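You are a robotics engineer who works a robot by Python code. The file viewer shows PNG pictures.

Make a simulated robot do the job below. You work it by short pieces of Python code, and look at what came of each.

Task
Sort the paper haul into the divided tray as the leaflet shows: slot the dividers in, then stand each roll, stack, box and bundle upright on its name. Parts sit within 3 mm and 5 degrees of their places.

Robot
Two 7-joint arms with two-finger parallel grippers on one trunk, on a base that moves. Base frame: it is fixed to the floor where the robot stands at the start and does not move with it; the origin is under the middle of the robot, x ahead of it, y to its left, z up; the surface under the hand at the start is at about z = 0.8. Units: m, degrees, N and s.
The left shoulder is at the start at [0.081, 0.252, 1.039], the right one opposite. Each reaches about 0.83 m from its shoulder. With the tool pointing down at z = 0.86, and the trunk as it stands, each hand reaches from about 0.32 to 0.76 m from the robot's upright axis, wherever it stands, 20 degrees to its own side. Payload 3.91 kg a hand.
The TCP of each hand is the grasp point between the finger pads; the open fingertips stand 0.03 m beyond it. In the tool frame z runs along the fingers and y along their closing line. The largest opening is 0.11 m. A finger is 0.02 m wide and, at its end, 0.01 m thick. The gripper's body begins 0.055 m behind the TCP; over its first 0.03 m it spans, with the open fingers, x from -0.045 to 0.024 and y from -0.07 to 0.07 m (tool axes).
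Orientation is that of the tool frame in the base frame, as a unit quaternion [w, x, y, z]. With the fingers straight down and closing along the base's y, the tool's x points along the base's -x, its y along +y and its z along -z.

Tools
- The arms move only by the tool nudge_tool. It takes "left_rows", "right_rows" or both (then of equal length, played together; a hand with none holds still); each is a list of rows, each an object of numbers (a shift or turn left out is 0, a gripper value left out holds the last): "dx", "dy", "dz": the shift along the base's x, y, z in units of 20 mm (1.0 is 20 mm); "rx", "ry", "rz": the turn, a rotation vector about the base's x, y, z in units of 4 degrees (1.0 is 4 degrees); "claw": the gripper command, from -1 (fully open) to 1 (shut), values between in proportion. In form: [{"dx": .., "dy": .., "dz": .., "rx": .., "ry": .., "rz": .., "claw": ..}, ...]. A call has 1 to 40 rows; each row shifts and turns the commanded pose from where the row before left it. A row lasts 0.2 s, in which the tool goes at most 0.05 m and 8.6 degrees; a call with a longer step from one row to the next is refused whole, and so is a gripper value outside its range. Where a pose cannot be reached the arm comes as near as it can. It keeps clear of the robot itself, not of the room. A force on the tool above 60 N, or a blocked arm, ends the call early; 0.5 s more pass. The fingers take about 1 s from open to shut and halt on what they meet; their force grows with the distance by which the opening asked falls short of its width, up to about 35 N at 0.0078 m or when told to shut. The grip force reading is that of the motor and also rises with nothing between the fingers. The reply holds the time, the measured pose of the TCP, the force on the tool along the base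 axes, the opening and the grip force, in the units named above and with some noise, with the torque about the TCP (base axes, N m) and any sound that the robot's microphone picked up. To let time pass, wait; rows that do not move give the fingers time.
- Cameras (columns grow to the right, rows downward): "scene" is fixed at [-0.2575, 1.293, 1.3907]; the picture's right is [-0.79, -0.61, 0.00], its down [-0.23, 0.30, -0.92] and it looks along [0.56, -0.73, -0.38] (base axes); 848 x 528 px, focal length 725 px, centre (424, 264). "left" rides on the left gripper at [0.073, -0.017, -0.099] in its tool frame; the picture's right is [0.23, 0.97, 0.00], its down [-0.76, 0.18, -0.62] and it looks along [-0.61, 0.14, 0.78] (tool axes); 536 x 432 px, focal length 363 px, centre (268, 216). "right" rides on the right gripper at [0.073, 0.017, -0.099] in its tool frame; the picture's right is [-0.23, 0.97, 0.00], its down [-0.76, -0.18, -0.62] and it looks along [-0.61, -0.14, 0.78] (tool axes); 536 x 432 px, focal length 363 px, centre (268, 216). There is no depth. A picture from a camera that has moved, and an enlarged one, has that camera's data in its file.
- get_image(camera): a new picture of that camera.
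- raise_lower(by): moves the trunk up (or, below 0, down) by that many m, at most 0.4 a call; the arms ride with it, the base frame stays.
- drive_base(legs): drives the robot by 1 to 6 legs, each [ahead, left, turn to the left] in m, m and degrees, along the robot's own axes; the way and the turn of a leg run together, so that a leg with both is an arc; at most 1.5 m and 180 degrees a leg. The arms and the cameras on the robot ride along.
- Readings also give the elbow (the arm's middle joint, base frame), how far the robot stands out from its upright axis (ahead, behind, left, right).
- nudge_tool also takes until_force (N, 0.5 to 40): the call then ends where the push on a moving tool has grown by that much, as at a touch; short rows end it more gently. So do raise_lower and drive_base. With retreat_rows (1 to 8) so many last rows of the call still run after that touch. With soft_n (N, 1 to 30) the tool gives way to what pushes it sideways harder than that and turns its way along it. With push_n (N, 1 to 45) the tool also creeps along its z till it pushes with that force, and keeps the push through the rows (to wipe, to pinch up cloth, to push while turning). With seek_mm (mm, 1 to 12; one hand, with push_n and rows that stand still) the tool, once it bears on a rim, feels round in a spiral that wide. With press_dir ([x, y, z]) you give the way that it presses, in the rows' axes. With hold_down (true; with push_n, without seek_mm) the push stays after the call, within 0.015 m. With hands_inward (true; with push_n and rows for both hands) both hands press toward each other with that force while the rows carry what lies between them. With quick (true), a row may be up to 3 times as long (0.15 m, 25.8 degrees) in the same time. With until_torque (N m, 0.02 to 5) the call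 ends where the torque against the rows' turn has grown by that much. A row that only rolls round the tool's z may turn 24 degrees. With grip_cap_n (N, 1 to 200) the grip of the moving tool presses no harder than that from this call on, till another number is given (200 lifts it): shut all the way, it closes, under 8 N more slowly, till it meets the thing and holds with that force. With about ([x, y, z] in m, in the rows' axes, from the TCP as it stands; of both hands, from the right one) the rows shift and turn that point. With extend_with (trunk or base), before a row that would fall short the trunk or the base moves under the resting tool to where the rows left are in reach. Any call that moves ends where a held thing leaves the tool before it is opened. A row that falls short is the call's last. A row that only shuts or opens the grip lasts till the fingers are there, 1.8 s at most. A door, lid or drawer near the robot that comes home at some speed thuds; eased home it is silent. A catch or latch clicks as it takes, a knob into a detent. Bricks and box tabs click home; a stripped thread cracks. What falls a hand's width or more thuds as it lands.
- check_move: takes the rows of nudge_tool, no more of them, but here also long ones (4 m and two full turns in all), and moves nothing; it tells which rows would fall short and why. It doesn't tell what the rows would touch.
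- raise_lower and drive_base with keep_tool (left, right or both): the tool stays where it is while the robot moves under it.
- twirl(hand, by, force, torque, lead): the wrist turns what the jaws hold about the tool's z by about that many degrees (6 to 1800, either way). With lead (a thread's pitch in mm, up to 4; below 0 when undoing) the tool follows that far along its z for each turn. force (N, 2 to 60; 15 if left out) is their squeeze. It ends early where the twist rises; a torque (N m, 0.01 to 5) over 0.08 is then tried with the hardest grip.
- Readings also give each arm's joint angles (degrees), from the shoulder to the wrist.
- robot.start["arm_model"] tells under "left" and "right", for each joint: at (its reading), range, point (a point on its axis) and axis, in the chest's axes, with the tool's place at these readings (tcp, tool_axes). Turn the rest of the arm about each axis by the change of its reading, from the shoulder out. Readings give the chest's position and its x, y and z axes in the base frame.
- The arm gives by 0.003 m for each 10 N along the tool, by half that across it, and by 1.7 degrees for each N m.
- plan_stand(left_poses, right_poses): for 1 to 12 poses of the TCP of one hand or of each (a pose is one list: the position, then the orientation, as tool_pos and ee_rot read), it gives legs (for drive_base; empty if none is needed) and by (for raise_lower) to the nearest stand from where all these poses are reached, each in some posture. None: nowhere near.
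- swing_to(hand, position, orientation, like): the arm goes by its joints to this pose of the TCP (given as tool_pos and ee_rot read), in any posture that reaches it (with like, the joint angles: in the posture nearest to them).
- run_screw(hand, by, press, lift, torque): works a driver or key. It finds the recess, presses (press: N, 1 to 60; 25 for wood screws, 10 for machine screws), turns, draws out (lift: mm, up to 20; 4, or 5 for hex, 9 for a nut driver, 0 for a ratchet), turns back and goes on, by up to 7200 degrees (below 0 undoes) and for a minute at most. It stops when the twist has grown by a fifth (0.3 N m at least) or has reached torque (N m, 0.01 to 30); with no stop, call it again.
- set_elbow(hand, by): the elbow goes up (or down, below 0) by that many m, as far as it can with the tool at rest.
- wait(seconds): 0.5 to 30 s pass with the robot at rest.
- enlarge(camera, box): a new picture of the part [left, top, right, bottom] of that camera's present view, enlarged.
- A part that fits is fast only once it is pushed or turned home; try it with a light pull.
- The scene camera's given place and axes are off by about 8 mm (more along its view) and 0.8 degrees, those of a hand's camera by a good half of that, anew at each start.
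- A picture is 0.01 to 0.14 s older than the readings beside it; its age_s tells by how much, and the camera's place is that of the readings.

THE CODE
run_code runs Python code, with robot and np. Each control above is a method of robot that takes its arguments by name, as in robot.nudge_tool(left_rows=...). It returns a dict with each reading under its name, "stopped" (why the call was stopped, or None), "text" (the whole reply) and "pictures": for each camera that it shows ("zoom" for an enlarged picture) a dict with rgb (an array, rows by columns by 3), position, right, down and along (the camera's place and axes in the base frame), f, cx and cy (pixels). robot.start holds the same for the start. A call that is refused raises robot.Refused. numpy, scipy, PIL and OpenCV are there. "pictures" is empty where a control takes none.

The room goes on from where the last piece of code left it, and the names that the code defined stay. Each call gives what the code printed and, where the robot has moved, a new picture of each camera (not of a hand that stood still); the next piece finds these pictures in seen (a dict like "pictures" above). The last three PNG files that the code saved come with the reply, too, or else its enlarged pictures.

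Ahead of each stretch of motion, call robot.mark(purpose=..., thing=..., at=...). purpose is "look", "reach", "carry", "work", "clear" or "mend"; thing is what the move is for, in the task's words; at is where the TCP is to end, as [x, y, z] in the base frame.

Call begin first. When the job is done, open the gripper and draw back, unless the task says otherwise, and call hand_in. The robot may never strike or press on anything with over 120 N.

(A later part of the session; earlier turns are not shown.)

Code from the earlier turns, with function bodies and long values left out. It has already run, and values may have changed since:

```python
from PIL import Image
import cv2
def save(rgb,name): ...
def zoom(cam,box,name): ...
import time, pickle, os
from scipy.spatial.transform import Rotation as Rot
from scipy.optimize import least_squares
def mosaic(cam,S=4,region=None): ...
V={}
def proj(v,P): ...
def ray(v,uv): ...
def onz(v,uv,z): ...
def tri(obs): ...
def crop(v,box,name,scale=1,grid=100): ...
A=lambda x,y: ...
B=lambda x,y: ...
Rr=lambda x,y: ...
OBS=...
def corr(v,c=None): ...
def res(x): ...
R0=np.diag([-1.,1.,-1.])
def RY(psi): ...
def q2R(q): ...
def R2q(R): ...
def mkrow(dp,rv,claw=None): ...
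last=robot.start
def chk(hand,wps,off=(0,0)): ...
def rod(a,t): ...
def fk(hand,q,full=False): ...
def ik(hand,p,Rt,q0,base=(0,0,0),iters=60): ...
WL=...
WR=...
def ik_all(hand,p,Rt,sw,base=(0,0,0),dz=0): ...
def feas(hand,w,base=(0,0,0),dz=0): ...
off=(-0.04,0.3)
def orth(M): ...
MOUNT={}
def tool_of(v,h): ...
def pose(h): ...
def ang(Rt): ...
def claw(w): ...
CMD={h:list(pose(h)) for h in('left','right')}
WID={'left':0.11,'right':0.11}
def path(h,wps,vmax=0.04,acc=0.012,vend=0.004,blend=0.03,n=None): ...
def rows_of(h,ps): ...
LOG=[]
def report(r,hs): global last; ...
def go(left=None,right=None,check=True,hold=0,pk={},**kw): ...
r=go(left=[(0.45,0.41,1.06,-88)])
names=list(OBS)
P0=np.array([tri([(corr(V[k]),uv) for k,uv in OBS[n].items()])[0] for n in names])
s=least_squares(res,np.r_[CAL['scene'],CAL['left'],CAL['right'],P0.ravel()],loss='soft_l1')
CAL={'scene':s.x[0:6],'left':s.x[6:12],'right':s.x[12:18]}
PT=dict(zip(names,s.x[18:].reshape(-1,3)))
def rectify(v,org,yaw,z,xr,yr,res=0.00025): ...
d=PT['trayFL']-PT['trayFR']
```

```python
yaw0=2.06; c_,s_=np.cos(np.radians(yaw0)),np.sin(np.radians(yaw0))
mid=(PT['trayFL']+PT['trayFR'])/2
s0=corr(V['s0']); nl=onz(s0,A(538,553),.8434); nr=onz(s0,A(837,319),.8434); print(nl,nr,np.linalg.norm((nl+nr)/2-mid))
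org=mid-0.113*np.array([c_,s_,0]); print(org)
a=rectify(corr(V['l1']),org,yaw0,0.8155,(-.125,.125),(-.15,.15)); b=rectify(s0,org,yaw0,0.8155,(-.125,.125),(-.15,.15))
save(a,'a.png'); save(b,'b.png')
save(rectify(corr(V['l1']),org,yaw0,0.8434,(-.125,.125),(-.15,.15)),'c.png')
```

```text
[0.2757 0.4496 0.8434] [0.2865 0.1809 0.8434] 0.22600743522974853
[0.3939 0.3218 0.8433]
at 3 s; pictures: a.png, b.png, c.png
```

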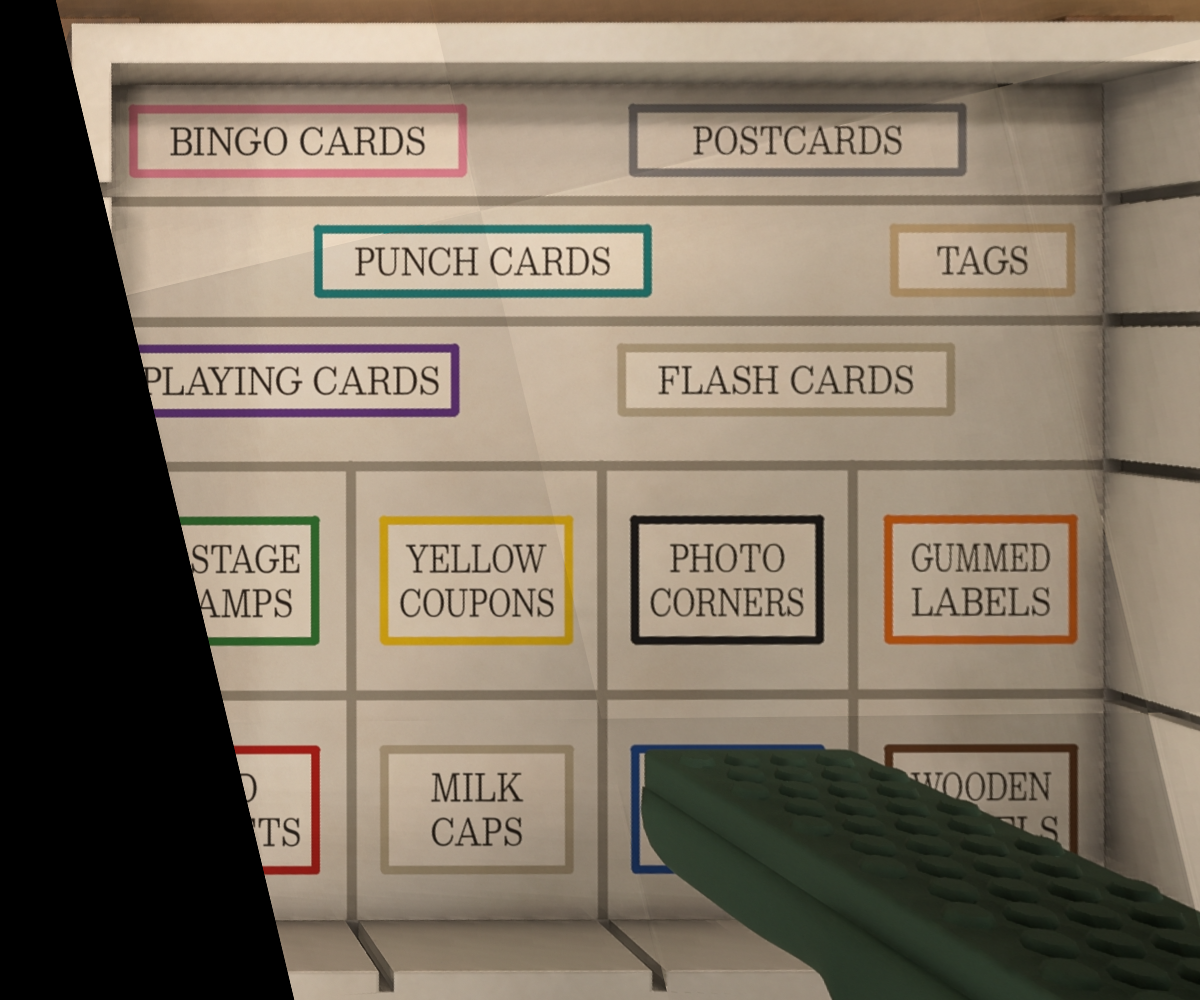

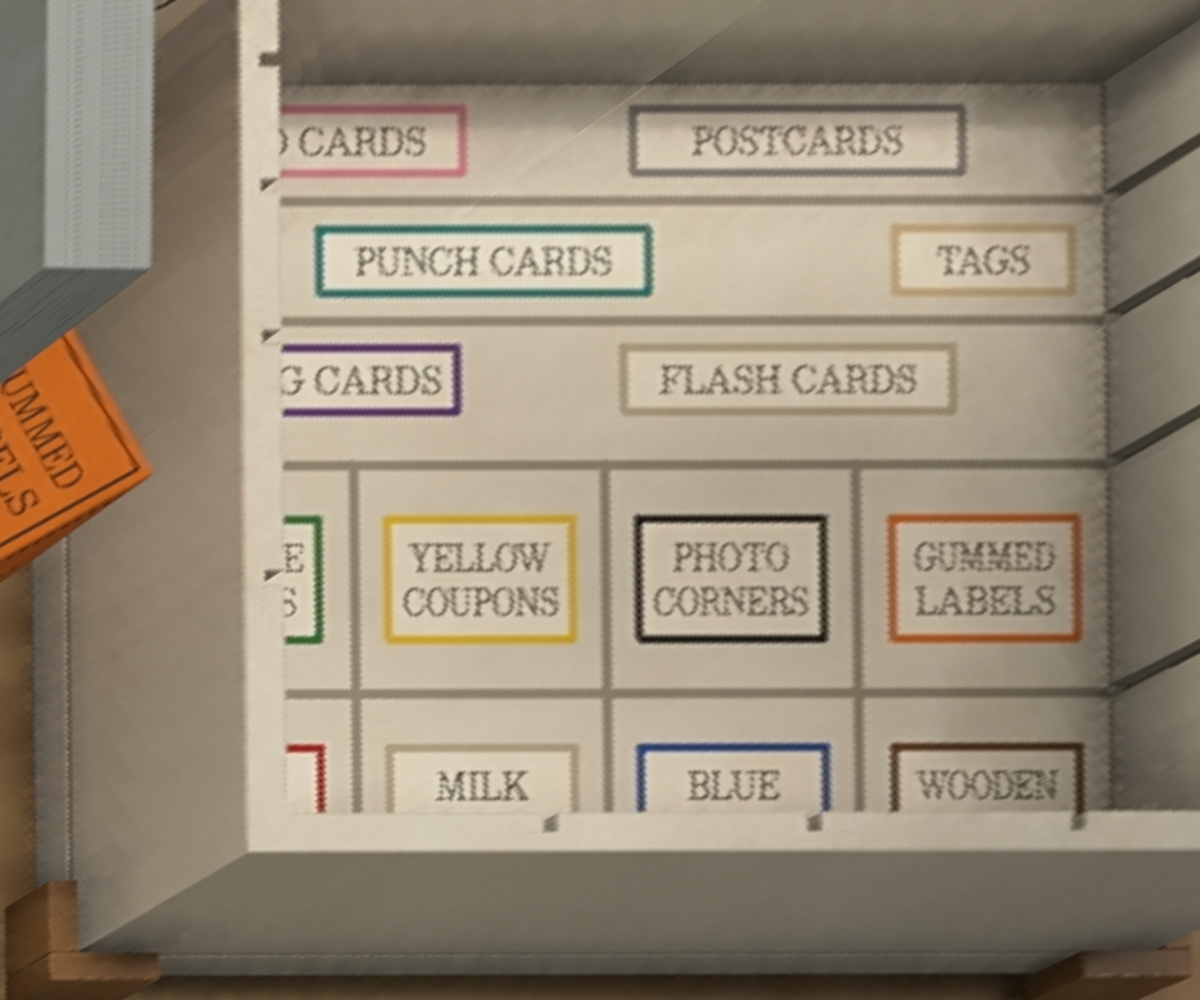

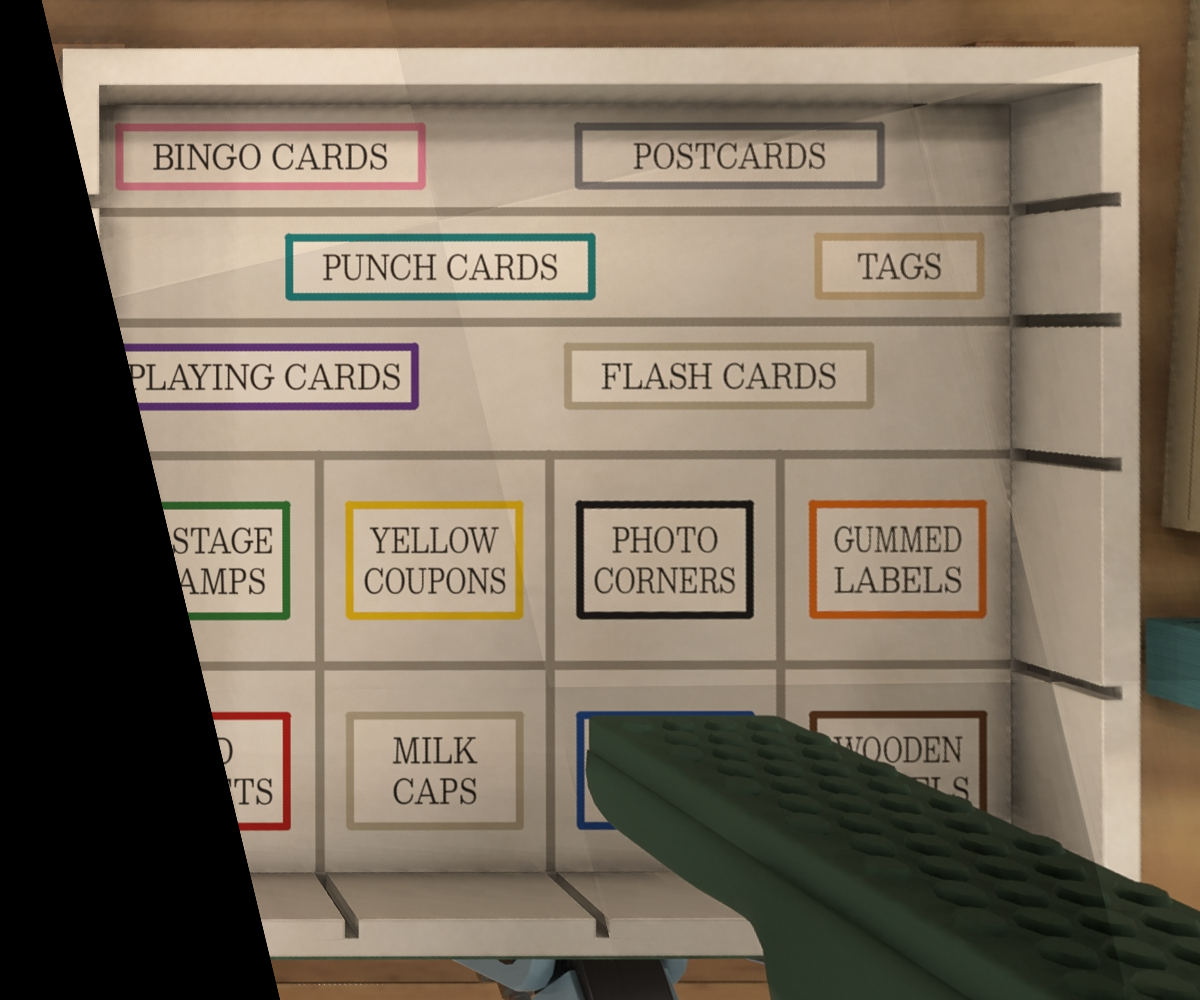

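```python
from scipy.ndimage import map_coordinates, gaussian_filter1d
def T2(p,x,y,z,yaw):
    c,s=np.cos(np.radians(yaw)),np.sin(np.radians(yaw)); p=np.asarray(p,float)
    return np.stack([x+c*p[...,0]-s*p[...,1],y+s*p[...,0]+c*p[...,1],z+p[...,2]],-1)
PAR=dict(tx=0.3934,ty=0.3213,tz=0.8155,tyaw=2.12,H=0.028,iX=0.1045,iY=0.1255,wall=0.009,L1=-0.0481,L2=0.0091,L3=0.0454,L4=0.0752,cY=0.06275,sw=0.0034,sd=0.005,
  r1=-0.0769,r2=-0.0195,r3=0.0305,r4=0.0603,r5=0.0902,c1=0.0943,c2=0.0314,lw=0.0231,lh=0.015,bw=0.0411,bh=0.0079,tw=0.022,
  yplay=0.0778,yflash=-0.0461,ypunch=0.0298,ytags=-0.0953,ybingo=0.0759,ypost=-0.049)
def tray_feats(p):
    F=[] # (kind,P0,P1,widthvec,tag)
    def rect(x,y,hx,hy):
        for s in(-1,1):
            F.append(('r',[x+s*hx,y-hy+.002,0],[x+s*hx,y+hy-.002,0],[.002,0,0],'floor')); F.append(('r',[x-hx+.002,y+s*hy,0],[x+hx-.002,y+s*hy,0],[0,.002,0],'floor'))
    for x in(p['r1'],p['r2']):
        for y in(p['c1'],p['c2'],-p['c2'],-p['c1']): rect(x,y,p['lh'],p['lw'])
    for x,y,w in(('r3','yplay','bw'),('r3','yflash','bw'),('r4','ypunch','bw'),('r4','ytags','tw'),('r5','ybingo','bw'),('r5','ypost','bw')): rect(p[x],p[y],p['bh'],p[w])
    for i,k in enumerate(('L1','L2','L3','L4')): F.append(('r',[p[k],-.12,0],[p[k],.12,0],[.0024,0,0],'line'))
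    for y in(-p['cY'],0,p['cY']): F.append(('r',[-.1,y,0],[.005,y,0],[0,.0024,0],'line'))
    H=p['H']
    for s in(-1,1):
        for d,t in((0,'rimi'),(p['wall'],'rimo')):
            F.append(('e',[s*(p['iX']+d),-.12,H],[s*(p['iX']+d),.12,H],[0,0,0],t)); F.append(('e',[-.1,s*(p['iY']+d),H],[.1,s*(p['iY']+d),H],[0,0,0],t))
        for k in('L1','L2','L3','L4'): F.append(('r',[p[k],s*(p['iY']+.001),H],[p[k],s*(p['iY']+.004),H],[p['sw'],0,0],'slot'))
    for y in(-p['cY'],0,p['cY']): F.append(('r',[-p['iX']-.001,y,H],[-p['iX']-.004,y,H],[0,p['sw'],0],'slot'))
    A_=np.array([[f[1],f[2]] for f in F],float); W=np.array([f[3] for f in F],float)
    return [f[0] for f in F],T2(A_,p['tx'],p['ty'],p['tz'],p['tyaw']),T2(W,0,0,0,p['tyaw']),[f[4] for f in F]
def prep(v):
    if 'fl' not in v:
        v['fl']=cv2.GaussianBlur(v['rgb'],(0,0),0.7)
    return v['fl']
def profile(v,uv,t,n,ts,half):
    im=prep(v); al=np.linspace(-half,half,max(3,int(2*half)))
    Q=uv[None,None]+al[:,None,None]*t+ts[None,:,None]*n-0.5
    return cv2.remap(im,Q[...,0].astype(np.float32),Q[...,1].astype(np.float32),cv2.INTER_LINEAR).astype(float).mean(0)
def peak(sc,ts,ok):
    s2=np.where(ok,sc,-1e9); i=int(np.argmax(s2))
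    if i==0 or i==len(sc)-1 or sc[i-1]>sc[i] or sc[i+1]>sc[i]: return None,0
    return ts[i]+(ts[1]-ts[0])*0.5*(sc[i-1]-sc[i+1])/(sc[i-1]-2*sc[i]+sc[i+1]-1e-9),sc[i]
def measure(v,kinds,S,W,search=6,step=30,vis=None,thr=3,maxn=12):
    """v: corrected view; returns (feature index, uv) of found line points"""
    out=[];Hh,Ww=v['rgb'].shape[:2]
    for i,(k,seg,w) in enumerate(zip(kinds,S,W)):
        if min((seg-v['position'])@v['along'])<0.02: continue
        a,b=proj(v,seg); L=np.linalg.norm(b-a)
        if L<3: continue
        t=(b-a)/L; n=np.array([-t[1],t[0]]); N=int(np.clip(L/step,1,maxn))
        for s in (np.arange(N)+.5)/N:
            P=seg[0]+s*(seg[1]-seg[0]); uv=proj(v,P)[0]
            if not(15<uv[0]<Ww-15 and 15<uv[1]<Hh-15): continue
            if vis is not None and not vis(v,i,P,uv): continue
            hw=abs((proj(v,P+w/2)[0]-uv)@n) if k=='r' else 0
            ts=np.arange(-search-hw-4,search+hw+4.01,0.5); pr=profile(v,uv,t,n,ts,min(L/N/2,10))
            ok=np.abs(ts)<=search
            if k=='r':
                y=pr.min(1); g=gaussian_filter1d(y,2,order=1)*2; g1=-np.interp(ts-hw,ts,g); g2=np.interp(ts+hw,ts,g)
                d,sc=peak(g1+g2,ts,ok)
                if d is None or min(np.interp(d,ts,g1),np.interp(d,ts,g2))<thr: continue
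            else:
                g=np.linalg.norm(gaussian_filter1d(pr,2,order=1,axis=0)*2,axis=1); d,sc=peak(g,ts,ok)
                if d is None or sc<thr*1.3: continue
            out.append((i,uv+d*n))
    return out
def lineres(v,S,M):
    if len(M[0])==0: return np.zeros(0)
    uv=proj(v,S.reshape(-1,3)).reshape(-1,2,2)[M[0]]; t=uv[:,1]-uv[:,0]; t/=np.linalg.norm(t,axis=1)[:,None]; d=M[1]-uv[:,0]
    return t[:,0]*d[:,1]-t[:,1]*d[:,0]
def pack(m): return (np.array([i for i,_ in m],int),np.array([u for _,u in m]).reshape(-1,2))
def is_grip(v,uv):
    if v['cam']=='scene': return False
    u,w=uv/v['S']
    if v['cam']=='right': u=536-u
    if w>250+u*0.148: return True
    c=v['rgb'][max(0,int(uv[1])-12):int(uv[1])+13,max(0,int(uv[0])-12):int(uv[0])+13].reshape(-1,3).astype(int)
    return np.mean((c[:,1]>c[:,0]+6)&(c[:,1]>c[:,2]+2)&(c[:,1]<88)&(c[:,1]<c[:,0]*1.9))>0.3
def tray_vis(tags,p):
    def vis(v,i,P,uv):
        if is_grip(v,uv): return False
        if tags[i] in('floor','line'):
            Q=P+(v['position']-P)*p['H']/(v['position'][2]-P[2]); q=T2(Q-[p['tx'],p['ty'],0],0,0,0,-p['tyaw'])
            return abs(q[0])<p['iX']-.002 and abs(q[1])<p['iY']-.002
        return True
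    return vis
DV={}
def cview(k): return corr(corr(V[k]),DV.get(k,np.zeros(6)))
for k in V: prep(V[k])
def overlay(v,S,name,box=None,pts=None,scale=1):
    im=v['rgb'].copy()
    for seg in S:
        if min((np.asarray(seg)-v['position'])@v['along'])<0.02: continue
        a,b=proj(v,seg)-0.5; cv2.line(im,tuple(np.round(a*16).astype(int).tolist()),tuple(np.round(b*16).astype(int).tolist()),(0,255,255),1,cv2.LINE_AA,4)
    if pts is not None:
        for u in pts: cv2.circle(im,tuple(np.round((u-.5)*16).astype(int).tolist()),32,(255,0,255),-1,cv2.LINE_AA,4)
    if box is not None: im=im[int(max(0,box[1])):int(box[3]),int(max(0,box[0])):int(box[2])]
    if scale!=1: im=cv2.resize(im,None,fx=scale,fy=scale,interpolation=cv2.INTER_AREA if scale<1 else cv2.INTER_CUBIC)
    save(im,name)
MEAS={}
def solve_all(keys,free,search,usept=True,sdv=(0.00015,0.0003)):
    global PAR
    kinds,S,W,tags=tray_feats(PAR)
    for k in keys:
        if search: MEAS[k]=pack(measure(cview(k),kinds,S,W,search,vis=tray_vis(tags,PAR)))
    cams=['scene','left','right']; allk=list(dict.fromkeys(list(keys)+[k for n in OBS for k in OBS[n]])); hk=[k for k in allk if V[k]['cam']!='scene']
    pn=[n for n in OBS if n[:2] not in('pc','pu','ye','gu') or n=='yel']; pn=[n for n in pn if n[-1]!='L' or n=='trayFL']
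    x0=np.r_[np.concatenate([CAL[c] for c in cams]),[PAR[f] for f in free],np.concatenate([DV.get(k,np.zeros(6)) for k in hk])]
    def un(x):
        c={n:x[6*i:6*i+6] for i,n in enumerate(cams)}; p=dict(PAR); p.update(zip(free,x[18:18+len(free)])); dv={k:x[18+len(free)+6*i:][:6] for i,k in enumerate(hk)}; return c,p,dv
    def f(x,show=False):
        c,p,dv=un(x); S=tray_feats(p)[1]; vs={k:corr(corr(V[k],c[V[k]['cam']]),dv.get(k,np.zeros(6))) for k in allk}; r=[]
        for k in keys:
            e=lineres(vs[k],S,MEAS[k]); r.append(e/0.7)
            if show: print(k,len(e),'med',np.median(np.abs(e)).round(2) if len(e) else 0,'p90',np.percentile(np.abs(e),90).round(2) if len(e) else 0)
        for n in pn:
            P=tri([(vs[k],uv) for k,uv in OBS[n].items()])[0]; PT[n]=P
            for k,uv in OBS[n].items(): r.append((proj(vs[k],P)[0]-uv)/2)
        pri=[x[0:3]/[.005,.005,.01],x[3:6]/.009,x[6:9]/.003,x[9:12]/.006,x[12:15]/.003,x[15:18]/.006]+[dv[k]/np.repeat(sdv,3) for k in hk]+[np.array([(p[n]-PAR[n])/(.01 if n!='tyaw' else 2) for n in free])]
        r=np.concatenate(r); r=np.sign(r)*np.sqrt(2*np.log1p(r*r/2))*1.0
        return np.concatenate([r]+pri)
    s=least_squares(f,x0,x_scale='jac',max_nfev=25); c,PAR,dv=un(s.x); CAL.update(c); DV.update(dv); f(s.x,True)
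    cov=np.linalg.inv(s.jac.T@s.jac); sd=np.sqrt(np.diag(cov))
    for i,n in enumerate(cams): print(n,CAL[n]*1000,'+-',(sd[6*i:6*i+6]*1000).round(2))
    print({k:(round(PAR[k],5),round(sd[18+i],5)) for i,k in enumerate(free)}); print({k:(DV[k]*1000).round(2).tolist() for k in hk})
free=[k for k in PAR if k not in('sw','sd')]
t0=time.time()
solve_all(['s0','l0','l1'],['tx','ty','tz','tyaw'],8); solve_all(['s0','l0','l1'],free,4); print(time.time()-t0)
overlay(cview('l1'),tray_feats(PAR)[1],'a.png',(100,0,1500,1100),MEAS['l1'][1])
overlay(cview('s0'),tray_feats(PAR)[1],'b.png',(1480,980,2280,1400),MEAS['s0'][1],1.5)
```

```text
s0 202 med 0.22 p90 0.43
l0 154 med 0.43 p90 0.83
l1 357 med 0.34 p90 1.02
scene [-0.0851  5.3627 -1.8112 -4.4642 -2.9727 14.145 ] +- [3.24 2.03 1.1  0.52 2.68 1.2 ]
left [ 2.079  -1.0135 -1.8901  9.0057 -1.6883 -2.2793] +- [0.37 1.33 1.65 0.58 1.93 2.35]
right [ 1.4553 -0.4537 -1.4091  2.3276  2.5674 -1.0203] +- [1.9  2.05 1.95 4.51 4.65 3.35]
{'tx': (np.float64(0.39371), np.float64(0.00033)), 'ty': (np.float64(0.32143), np.float64(0.00022)), 'tz': (np.float64(0.81612), np.float64(0.0021)), 'tyaw': (np.float64(2.14412), np.float64(0.16923))}
{'l0': [-0.0, 0.03, -0.05, 0.13, -0.0, -0.08], 'l1': [0.01, -0.03, 0.05, -0.1, -0.0, 0.07], 'r0': [0.0, -0.0, -0.0, 0.01, 0.01, -0.0]}
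s0 206 med 0.08 p90 0.37
l0 154 med 0.06 p90 0.25
l1 356 med 0.06 p90 0.33
scene [-1.2186  5.447   3.7652 -3.7338 -2.2778 13.7698] +- [3.25 2.11 3.34 0.54 2.7  1.21]
left [ 0.9778 -1.1284 -2.1246  8.1335  1.0871 -1.4532] +- [0.4  1.33 1.66 0.71 1.93 2.37]
right [ 2.7488 -0.5184 -1.4973  2.7394  4.6091 -0.3411] +- [2.01 2.05 1.95 4.53 4.73 3.35]
{'tx': (np.float64(0.39403), np.float64(0.00035)), 'ty': (np.float64(0.32216), np.float64(0.00035)), 'tz': (np.float64(0.81775), np.float64(0.0023)), 'tyaw': (np.float64(2.18252), np.float64(0.16983)), 'H': (np.float64(0.02765), np.float64(0.0001)), 'iX': (np.float64(0.10378), np.float64(0.00031)), 'iY': (np.float64(0.12474), np.float64(0.00034)), 'wall': (np.float64(0.00918), np.float64(5e-05)), 'L1': (np.float64(-0.0481), np.float64(0.00015)), 'L2': (np.float64(0.00886), np.float64(6e-05)), 'L3': (np.float64(0.04481), np.float64(0.00015)), 'L4': (np.float64(0.07478), np.float64(0.00023)), 'cY': (np.float64(0.06242), np.float64(0.00018)), 'r1': (np.float64(-0.07657), np.float64(0.00023)), 'r2': (np.float64(-0.01963), np.float64(7e-05)), 'r3': (np.float64(0.03016), np.float64(0.0001)), 'r4': (np.float64(0.05979), np.float64(0.00019)), 'r5': (np.float64(0.08975), np.float64(0.00027)), 'c1': (np.float64(0.09435), np.float64(0.00027)), 'c2': (np.float64(0.03123), np.float64(0.0001)), 'lw': (np.float64(0.02299), np.float64(7e-05)), 'lh': (np.float64(0.01499), np.float64(5e-05)), 'bw': (np.float64(0.04095), np.float64(0.00012)), 'bh': (np.float64(0.00799), np.float64(3e-05)), 'tw': (np.float64(0.02196), np.float64(0.00012)), 'yplay': (np.float64(0.07735), np.float64(0.00024)), 'yflash': (np.float64(-0.046), np.float64(0.00019)), 'ypunch': (np.float64(0.02942), np.float64(0.00013)), 'ytags': (np.float64(-0.09494), np.float64(0.00028)),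 'ybingo': (np.float64(0.07536), np.float64(0.00023)), 'ypost': (np.float64(-0.049), np.float64(0.00017))}
{'l0': [-0.01, 0.01, -0.03, 0.0, 0.12, -0.39], 'l1': [0.01, -0.01, 0.02, 0.02, -0.12, 0.39], 'r0': [0.01, -0.0, -0.0, 0.01, 0.01, -0.0]}
21.169636249542236
at 3 s; pictures: a.png, b.png
```

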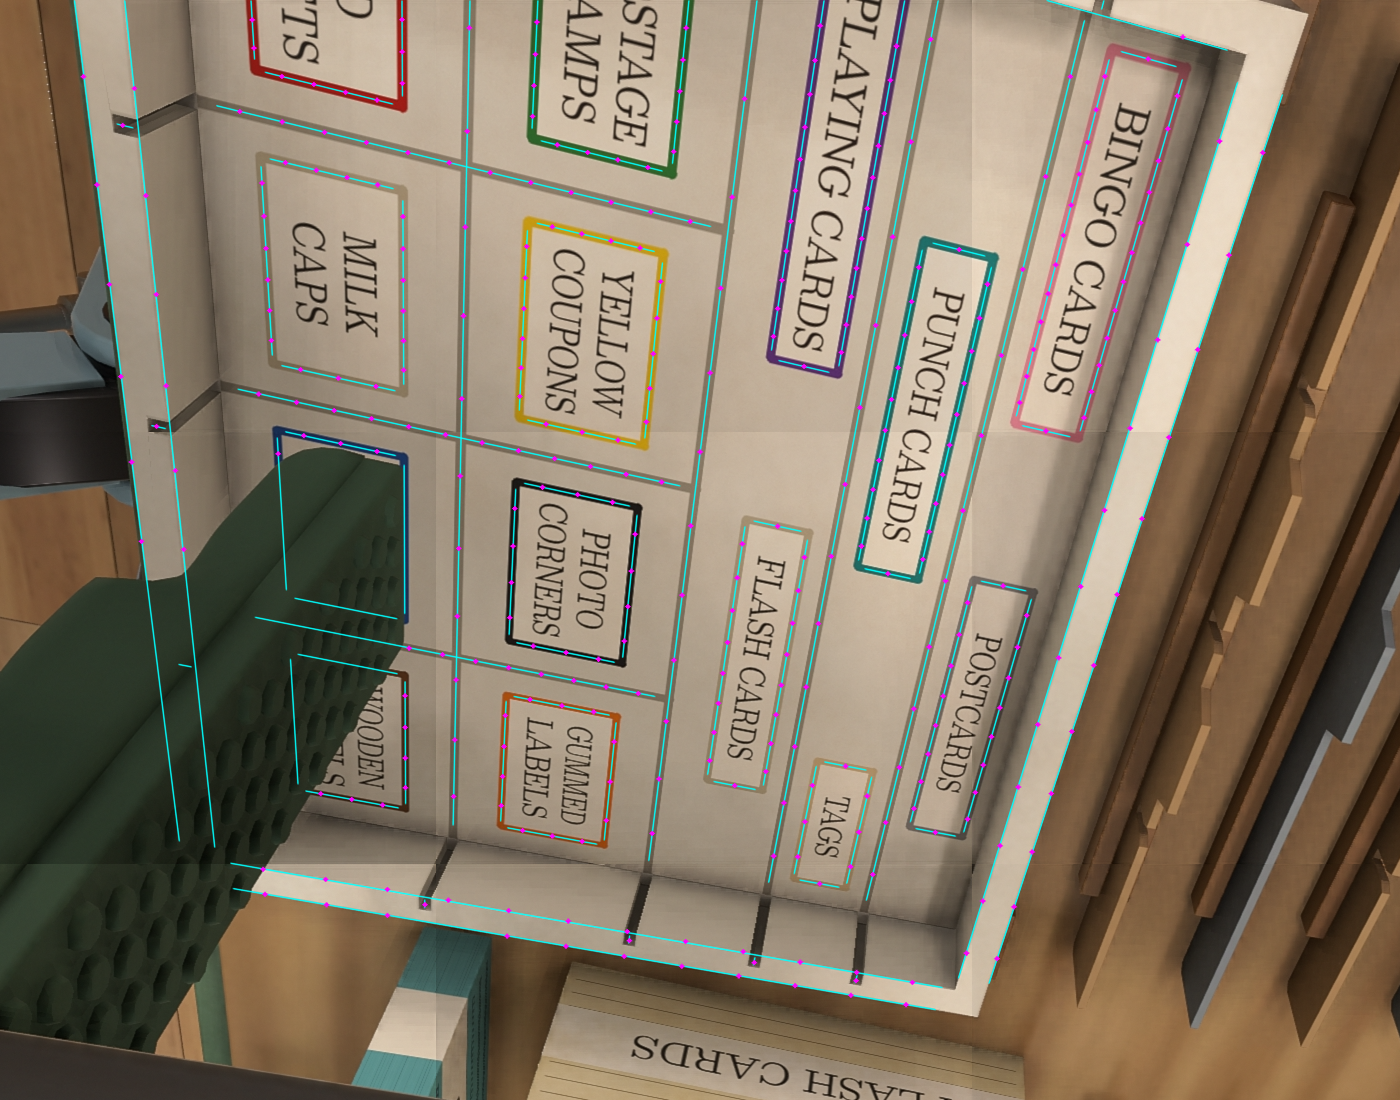

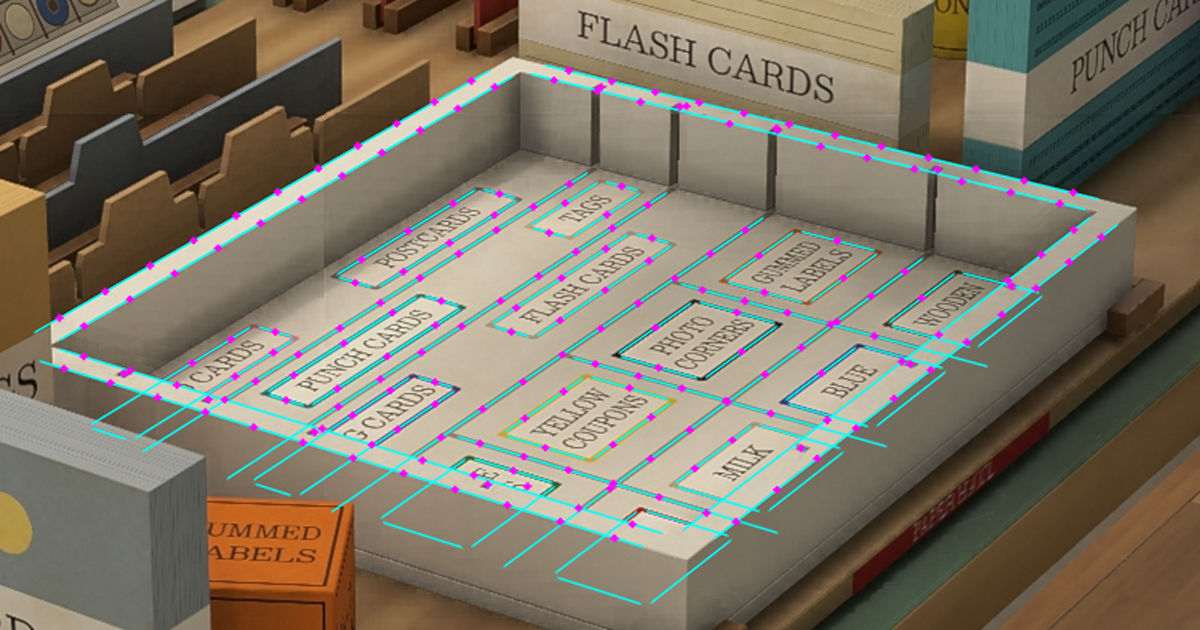

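```python
for n in('br1R','gr1R','br2R','gr2R','rd1R','rd2R','rd3R'): print(n,PT[n])
for n in('br1L','gr1L','br2L','gr2L'): print(n,[onz(cview(k),uv,PT['br1R'][2]) for k,uv in OBS[n].items()])
def rect_plane(v,o,ex,ez,ur,wr,res=0.0002):
    U=np.arange(ur[0],ur[1],res)+res/2; Wv=np.arange(wr[1],wr[0],-res)-res/2; WW,UU=np.meshgrid(Wv,U,indexing='ij')
    P=np.asarray(o)+UU[...,None]*np.asarray(ex)+WW[...,None]*np.asarray(ez)
    uv=(proj(v,P.reshape(-1,3))-0.5).astype(np.float32).reshape(UU.shape+(2,))
    return cv2.remap(v['rgb'],uv[...,0],uv[...,1],cv2.INTER_CUBIC)
ey=T2([0,1,0],0,0,0,2.18); ex=T2([1,0,0],0,0,0,2.18)
ims=[]
for n,k in(('br1R','l0'),('br1R','s0'),('gr1R','s0'),('br2R','l1'),('gr2R','l1')):
    o=PT[n]+ey*0.129-ex*0.0012; o[2]=0.81
    ims.append(rect_plane(cview(k),o,-ey,[0,0,1],(-.14,.14),(0,0.048)))
save(np.vstack(ims),'a.png')
ims=[]
for n,k in(('rd3R','r0'),('rd3R','s0'),('rd2R','s0')):
    o=PT[n]-ex*0.0012; o[2]=0.81
    ims.append(rect_plane(cview(k),o,-ey,[0,0,1],(-.13,.01),(0,0.048),0.0001))
save(np.vstack(ims),'b.png')
```

```text
br1R [0.5419 0.199  0.8392]
gr1R [0.5783 0.2004 0.839 ]
br2R [0.6136 0.2018 0.8389]
gr2R [0.6512 0.2016 0.8375]
rd1R [0.5784 0.0023 0.839 ]
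rd2R [0.6184 0.0039 0.8391]
rd3R [0.6576 0.0053 0.8395]
br1L [array([0.5329, 0.4564, 0.8392]), array([0.5327, 0.4565, 0.8392])]
gr1L [array([0.5685, 0.4578, 0.8392]), array([0.5687, 0.4578, 0.8392])]
br2L [array([0.6045, 0.4589, 0.8392]), array([0.6048, 0.4594, 0.8392])]
gr2L [array([0.6405, 0.4599, 0.8392]), array([0.6406, 0.4606, 0.8392])]
at 3 s; pictures: a.png, b.png
```

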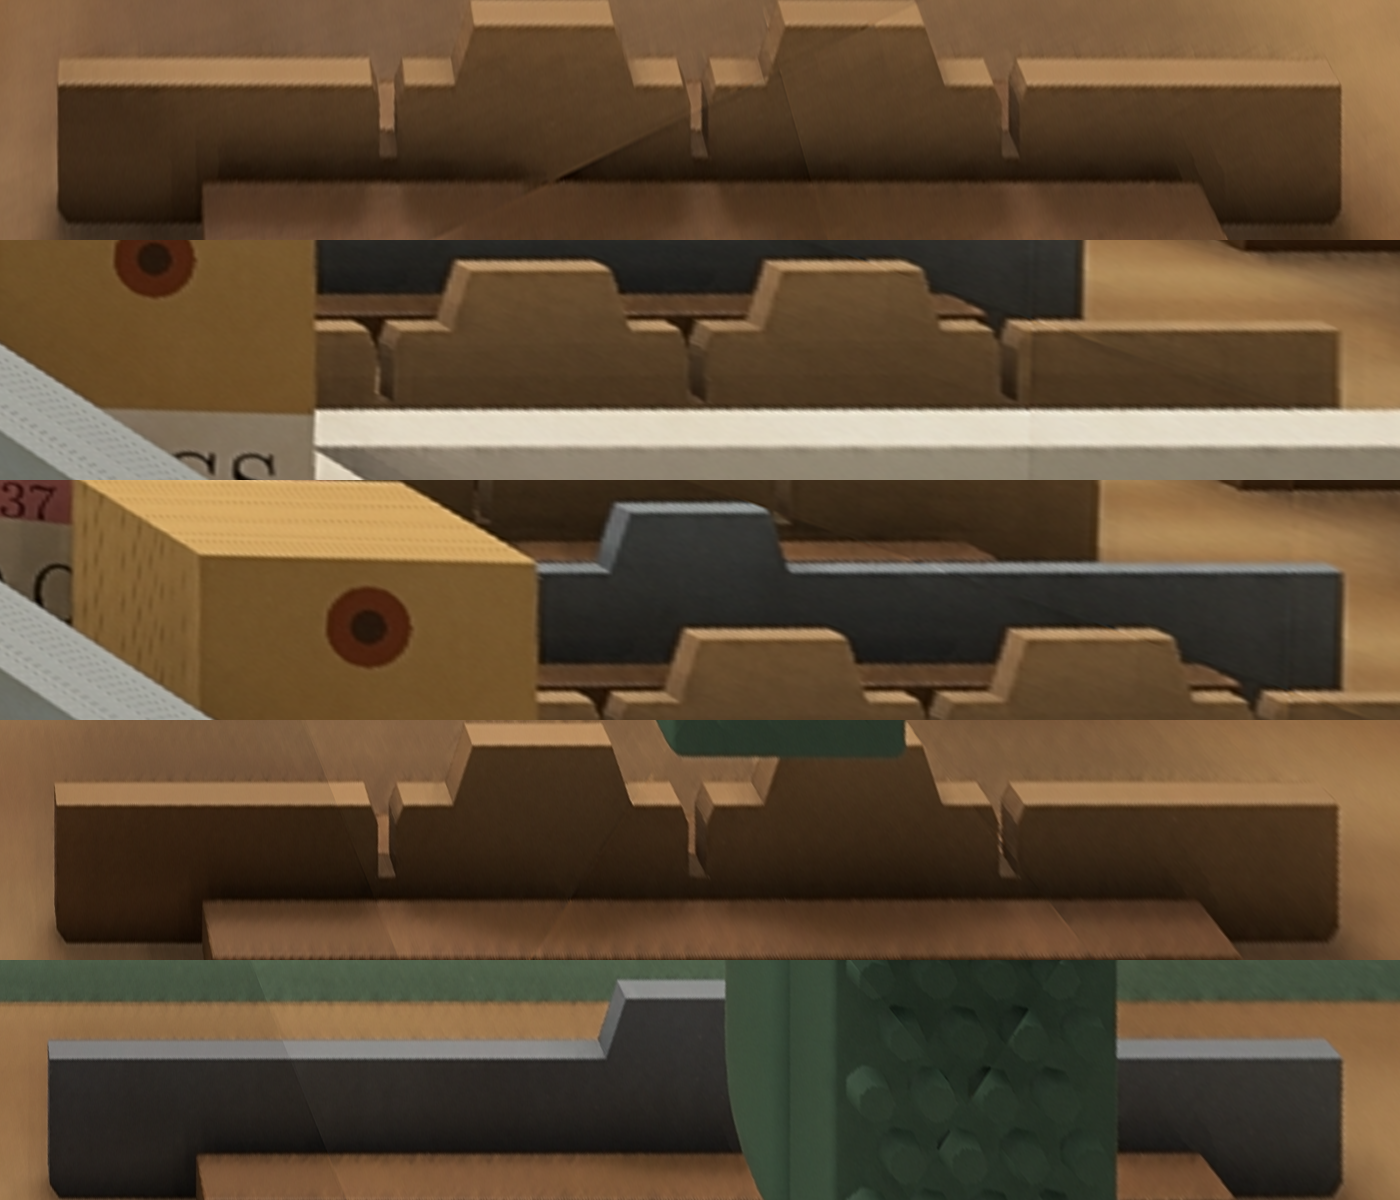

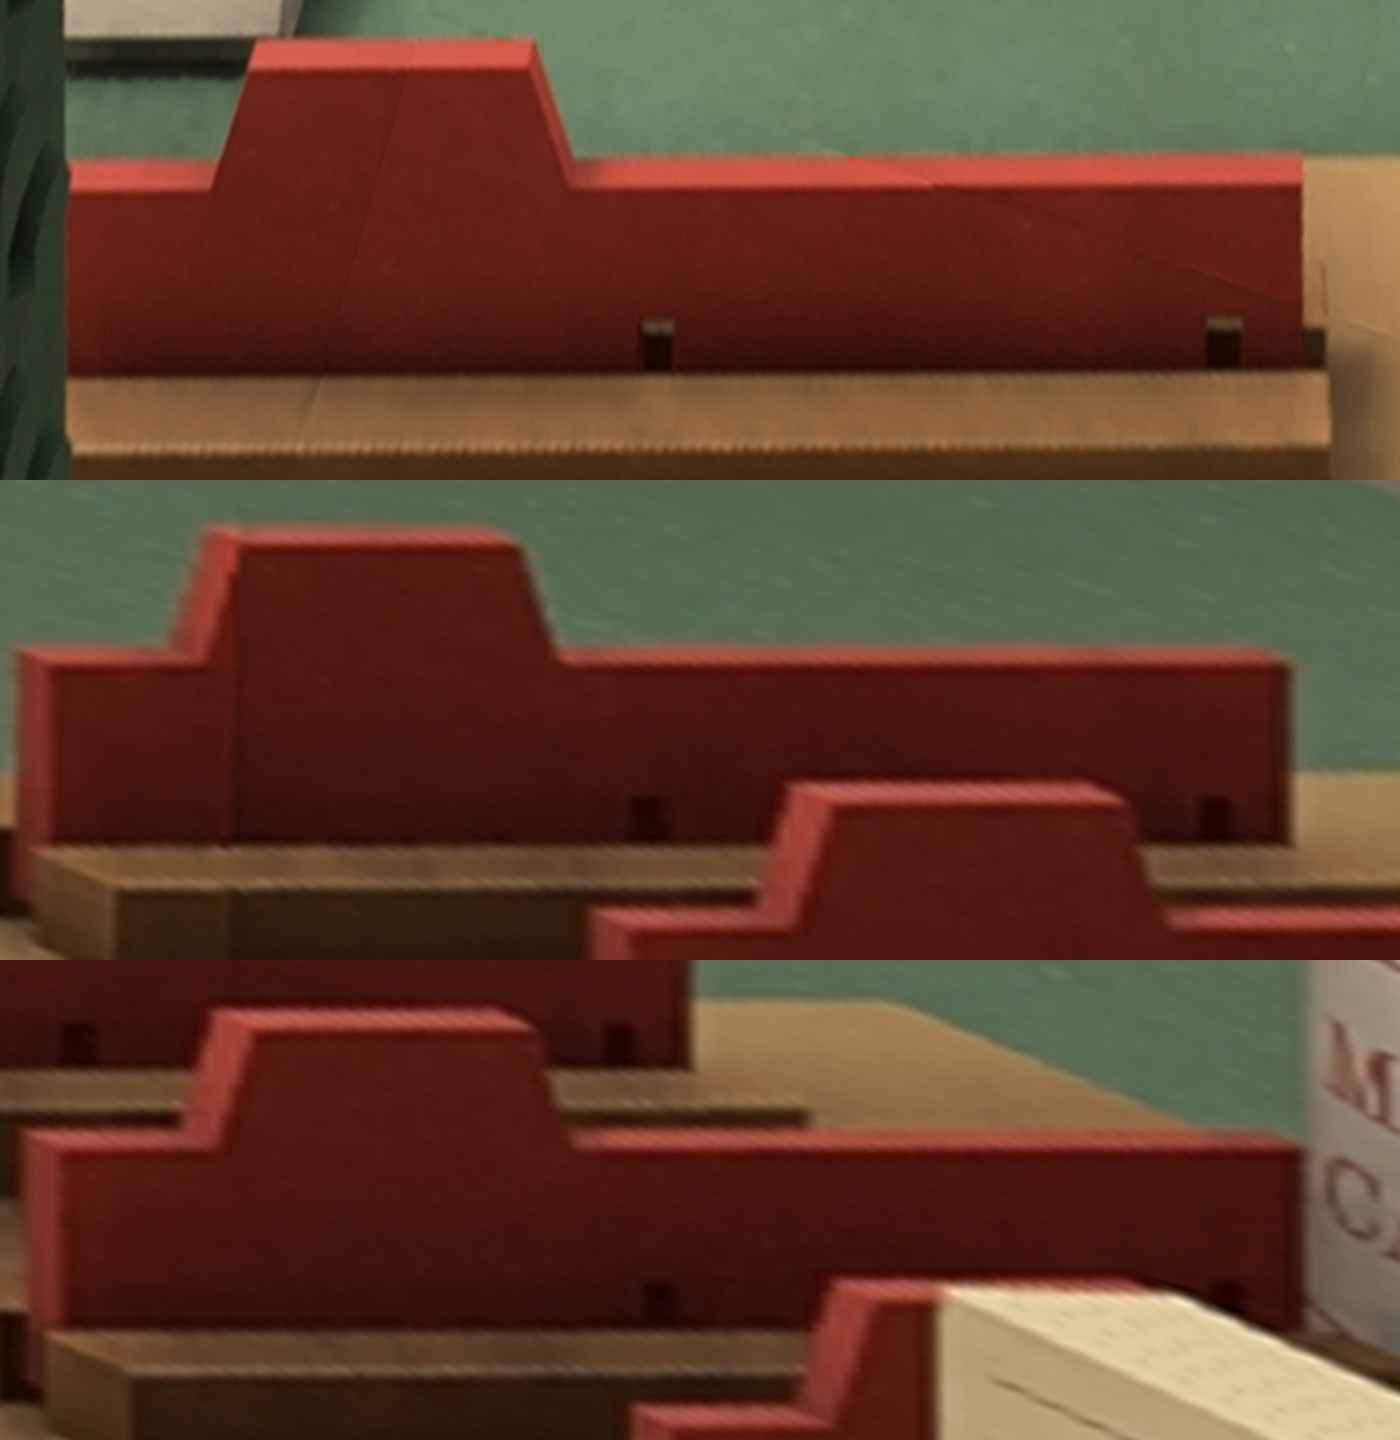

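```python
def prof_long(kind,L=0.1288,H=0.0276):
    p=[(-L+.002,0),(L-.002,0),(L,.002),(L,H)]
    tab=lambda c:[(c+.018,H),(c+.014,H+.012),(c-.014,H+.012),(c-.018,H)]
    sl=lambda c:[(c+.0032,H),(c+.0017,H-.004),(c+.0017,H-.0145),(c-.0017,H-.0145),(c-.0017,H-.004),(c-.0032,H)]
    p+= tab(0) if kind=='gray' else sl(.0624)+tab(.0312)+sl(0)+tab(-.0312)+sl(-.0624)
    return np.array(p+[(-L,H),(-L,.002)])
def prism(prof,th,cam_local=None,minlen=0.006,skipbottom=True):
    """profile in local (y,z), thickness along local x. returns local segments seen from cam_local"""
    out=[]; n=len(prof)
    for i in range(n):
        a,b=prof[i],prof[(i+1)%n]; d=b-a
        if np.linalg.norm(d)<minlen or (skipbottom and a[1]==0 and b[1]==0): continue
        nr=np.array([d[1],-d[0]])/np.linalg.norm(d)
        for s in(-1,1):
            if cam_local is not None:
                c=cam_local-np.array([s*th/2,*((a+b)/2)]); c/=np.linalg.norm(c)
                if not(c[0]*s>0.0 or c[1:]@nr>0.0): continue
            e=d/np.linalg.norm(d)*0.001
            out.append(((i,s),[[s*th/2,*(a+e)],[s*th/2,*(b-e)]]))
    return out
def pose6(x): return Rot.from_euler('ZYX',[x[3],x[4],x[5]],degrees=True).as_matrix(),np.array(x[:3])
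def fit_model(model,x0,sd,views,searches=(6,3),step=20,show=None,thr=3,sig=0.6,vis=None,quiet=False):
    """model(x,campos or None)-> dict id->segment (world)."""
    x0=np.array(x0,float); sd=np.array(sd,float); x=x0.copy(); fr=sd>0
    for se in searches:
        Ms=[]
        for v in views:
            d=model(x,v['position']); ids=list(d); S=np.array([d[i] for i in ids])
            Ms.append((ids,pack(measure(v,['e']*len(S),S,np.zeros((len(S),3)),se,step,vis=vis or (lambda v,i,P,uv: not is_grip(v,uv)),thr=thr,maxn=25))))
        def f(y,raw=False):
            z=x0.copy(); z[fr]+=y*sd[fr]; d=model(z,None)
            e=[lineres(v,np.array([d[i] for i in ids]),M) for v,(ids,M) in zip(views,Ms)]
            if raw: return e
            r=np.concatenate(e)/max(sig,se/5); return np.r_[np.sign(r)*np.sqrt(2*np.log1p(r*r/2)),y]
        s=least_squares(f,(x-x0)[fr]/sd[fr]); x=x0.copy(); x[fr]+=s.x*sd[fr]
    e=f(s.x,True); er=np.zeros(len(x)); er[fr]=np.sqrt(np.diag(np.linalg.inv(s.jac.T@s.jac)))*sd[fr]
    if not quiet: print('fit',np.round(x,5).tolist(),'\n  +-',np.round(er,5).tolist(),[(len(k),float(np.median(np.abs(k)).round(2)) if len(k) else 0) for k in e])
    if show:
        ims=[]
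        for v,(ids,M) in zip(views,Ms):
            S=np.array(list(model(x,v['position']).values())); uv=proj(v,S.reshape(-1,3)); lo=np.maximum(uv.min(0)-40,0); hi=np.minimum(uv.max(0)+40,v['rgb'].shape[1::-1])
            if (hi-lo).min()<20: continue
            overlay(v,S,'_t.png',(*lo,*hi),M[1]); im=np.array(Image.open('_t.png')); os.remove('_t.png')
            sc=min(900/im.shape[0],700/im.shape[1],2.5); im=cv2.resize(im,None,fx=sc,fy=sc,interpolation=cv2.INTER_AREA if sc<1 else cv2.INTER_CUBIC); ims.append(im)
        Hh=max(i.shape[0] for i in ims); save(np.hstack([np.pad(i,((0,Hh-i.shape[0]),(0,6),(0,0))) for i in ims]),show)
    return x
def plate_model(proff,skipbottom=True):
    def m(x,cam):
        Rm,t=pose6(x); cl=None if cam is None else Rm.T@(cam-t)
        return {i:np.array(sg)@Rm.T+t for i,sg in prism(proff(x[7],x[8]),x[6],cl,skipbottom=skipbottom)}
    return m
MB=plate_model(lambda L,H:prof_long('brown',L,H)); MG=plate_model(lambda L,H:prof_long('gray',L,H))
DIV={}
for n,m,x in(('br1',MB,0.5374),('gr1',MG,0.5734),('br2',MB,0.6092),('gr2',MG,0.6452)):
    DIV[n]=fit_model(m,[x,0.3277+(x-.5374)*.038,0.8116,2.1,0,0,0.0025,0.1288,0.0276],[.002,.002,.002,.5,.5,.3,.0003,.001,.0005],[cview(k) for k in('l0','l1','s0')],searches=(3,2,2),show='a.png' if n=='br1' else None)
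```

```text
fit [0.53764, 0.32768, 0.81187, 2.20192, 0.09584, 0.07204, 0.00246, 0.12884, 0.02762] 
  +- [8e-05, 6e-05, 0.00049, 0.02562, 0.13269, 0.06635, 3e-05, 0.0001, 0.00049] [(80, 0.04), (86, 0.06), (36, 0.21)]
fit [0.57355, 0.32911, 0.81197, 2.26889, 0.05914, 0.17308, 0.00251, 0.12887, 0.02762] 
  +- [0.00011, 7e-05, 0.0005, 0.03743, 0.18669, 0.07808, 3e-05, 9e-05, 0.00049] [(67, 0.07), (97, 0.03), (26, 0.33)]
fit [0.60951, 0.33049, 0.81183, 2.23042, 0.10659, 0.08428, 0.00249, 0.12888, 0.02761] 
  +- [0.00012, 7e-05, 0.0005, 0.0408, 0.18608, 0.07245, 3e-05, 9e-05, 0.00049] [(47, 0.17), (80, 0.06), (28, 0.31)]
fit [0.64561, 0.33175, 0.81168, 2.25417, 0.03547, 0.07746, 0.0025, 0.12896, 0.0276] 
  +- [0.00017, 0.0001, 0.00051, 0.05751, 0.23631, 0.08595, 4e-05, 0.00011, 0.00049] [(50, 0.17), (78, 0.07), (22, 0.36)]
at 3 s; pictures: a.png
```

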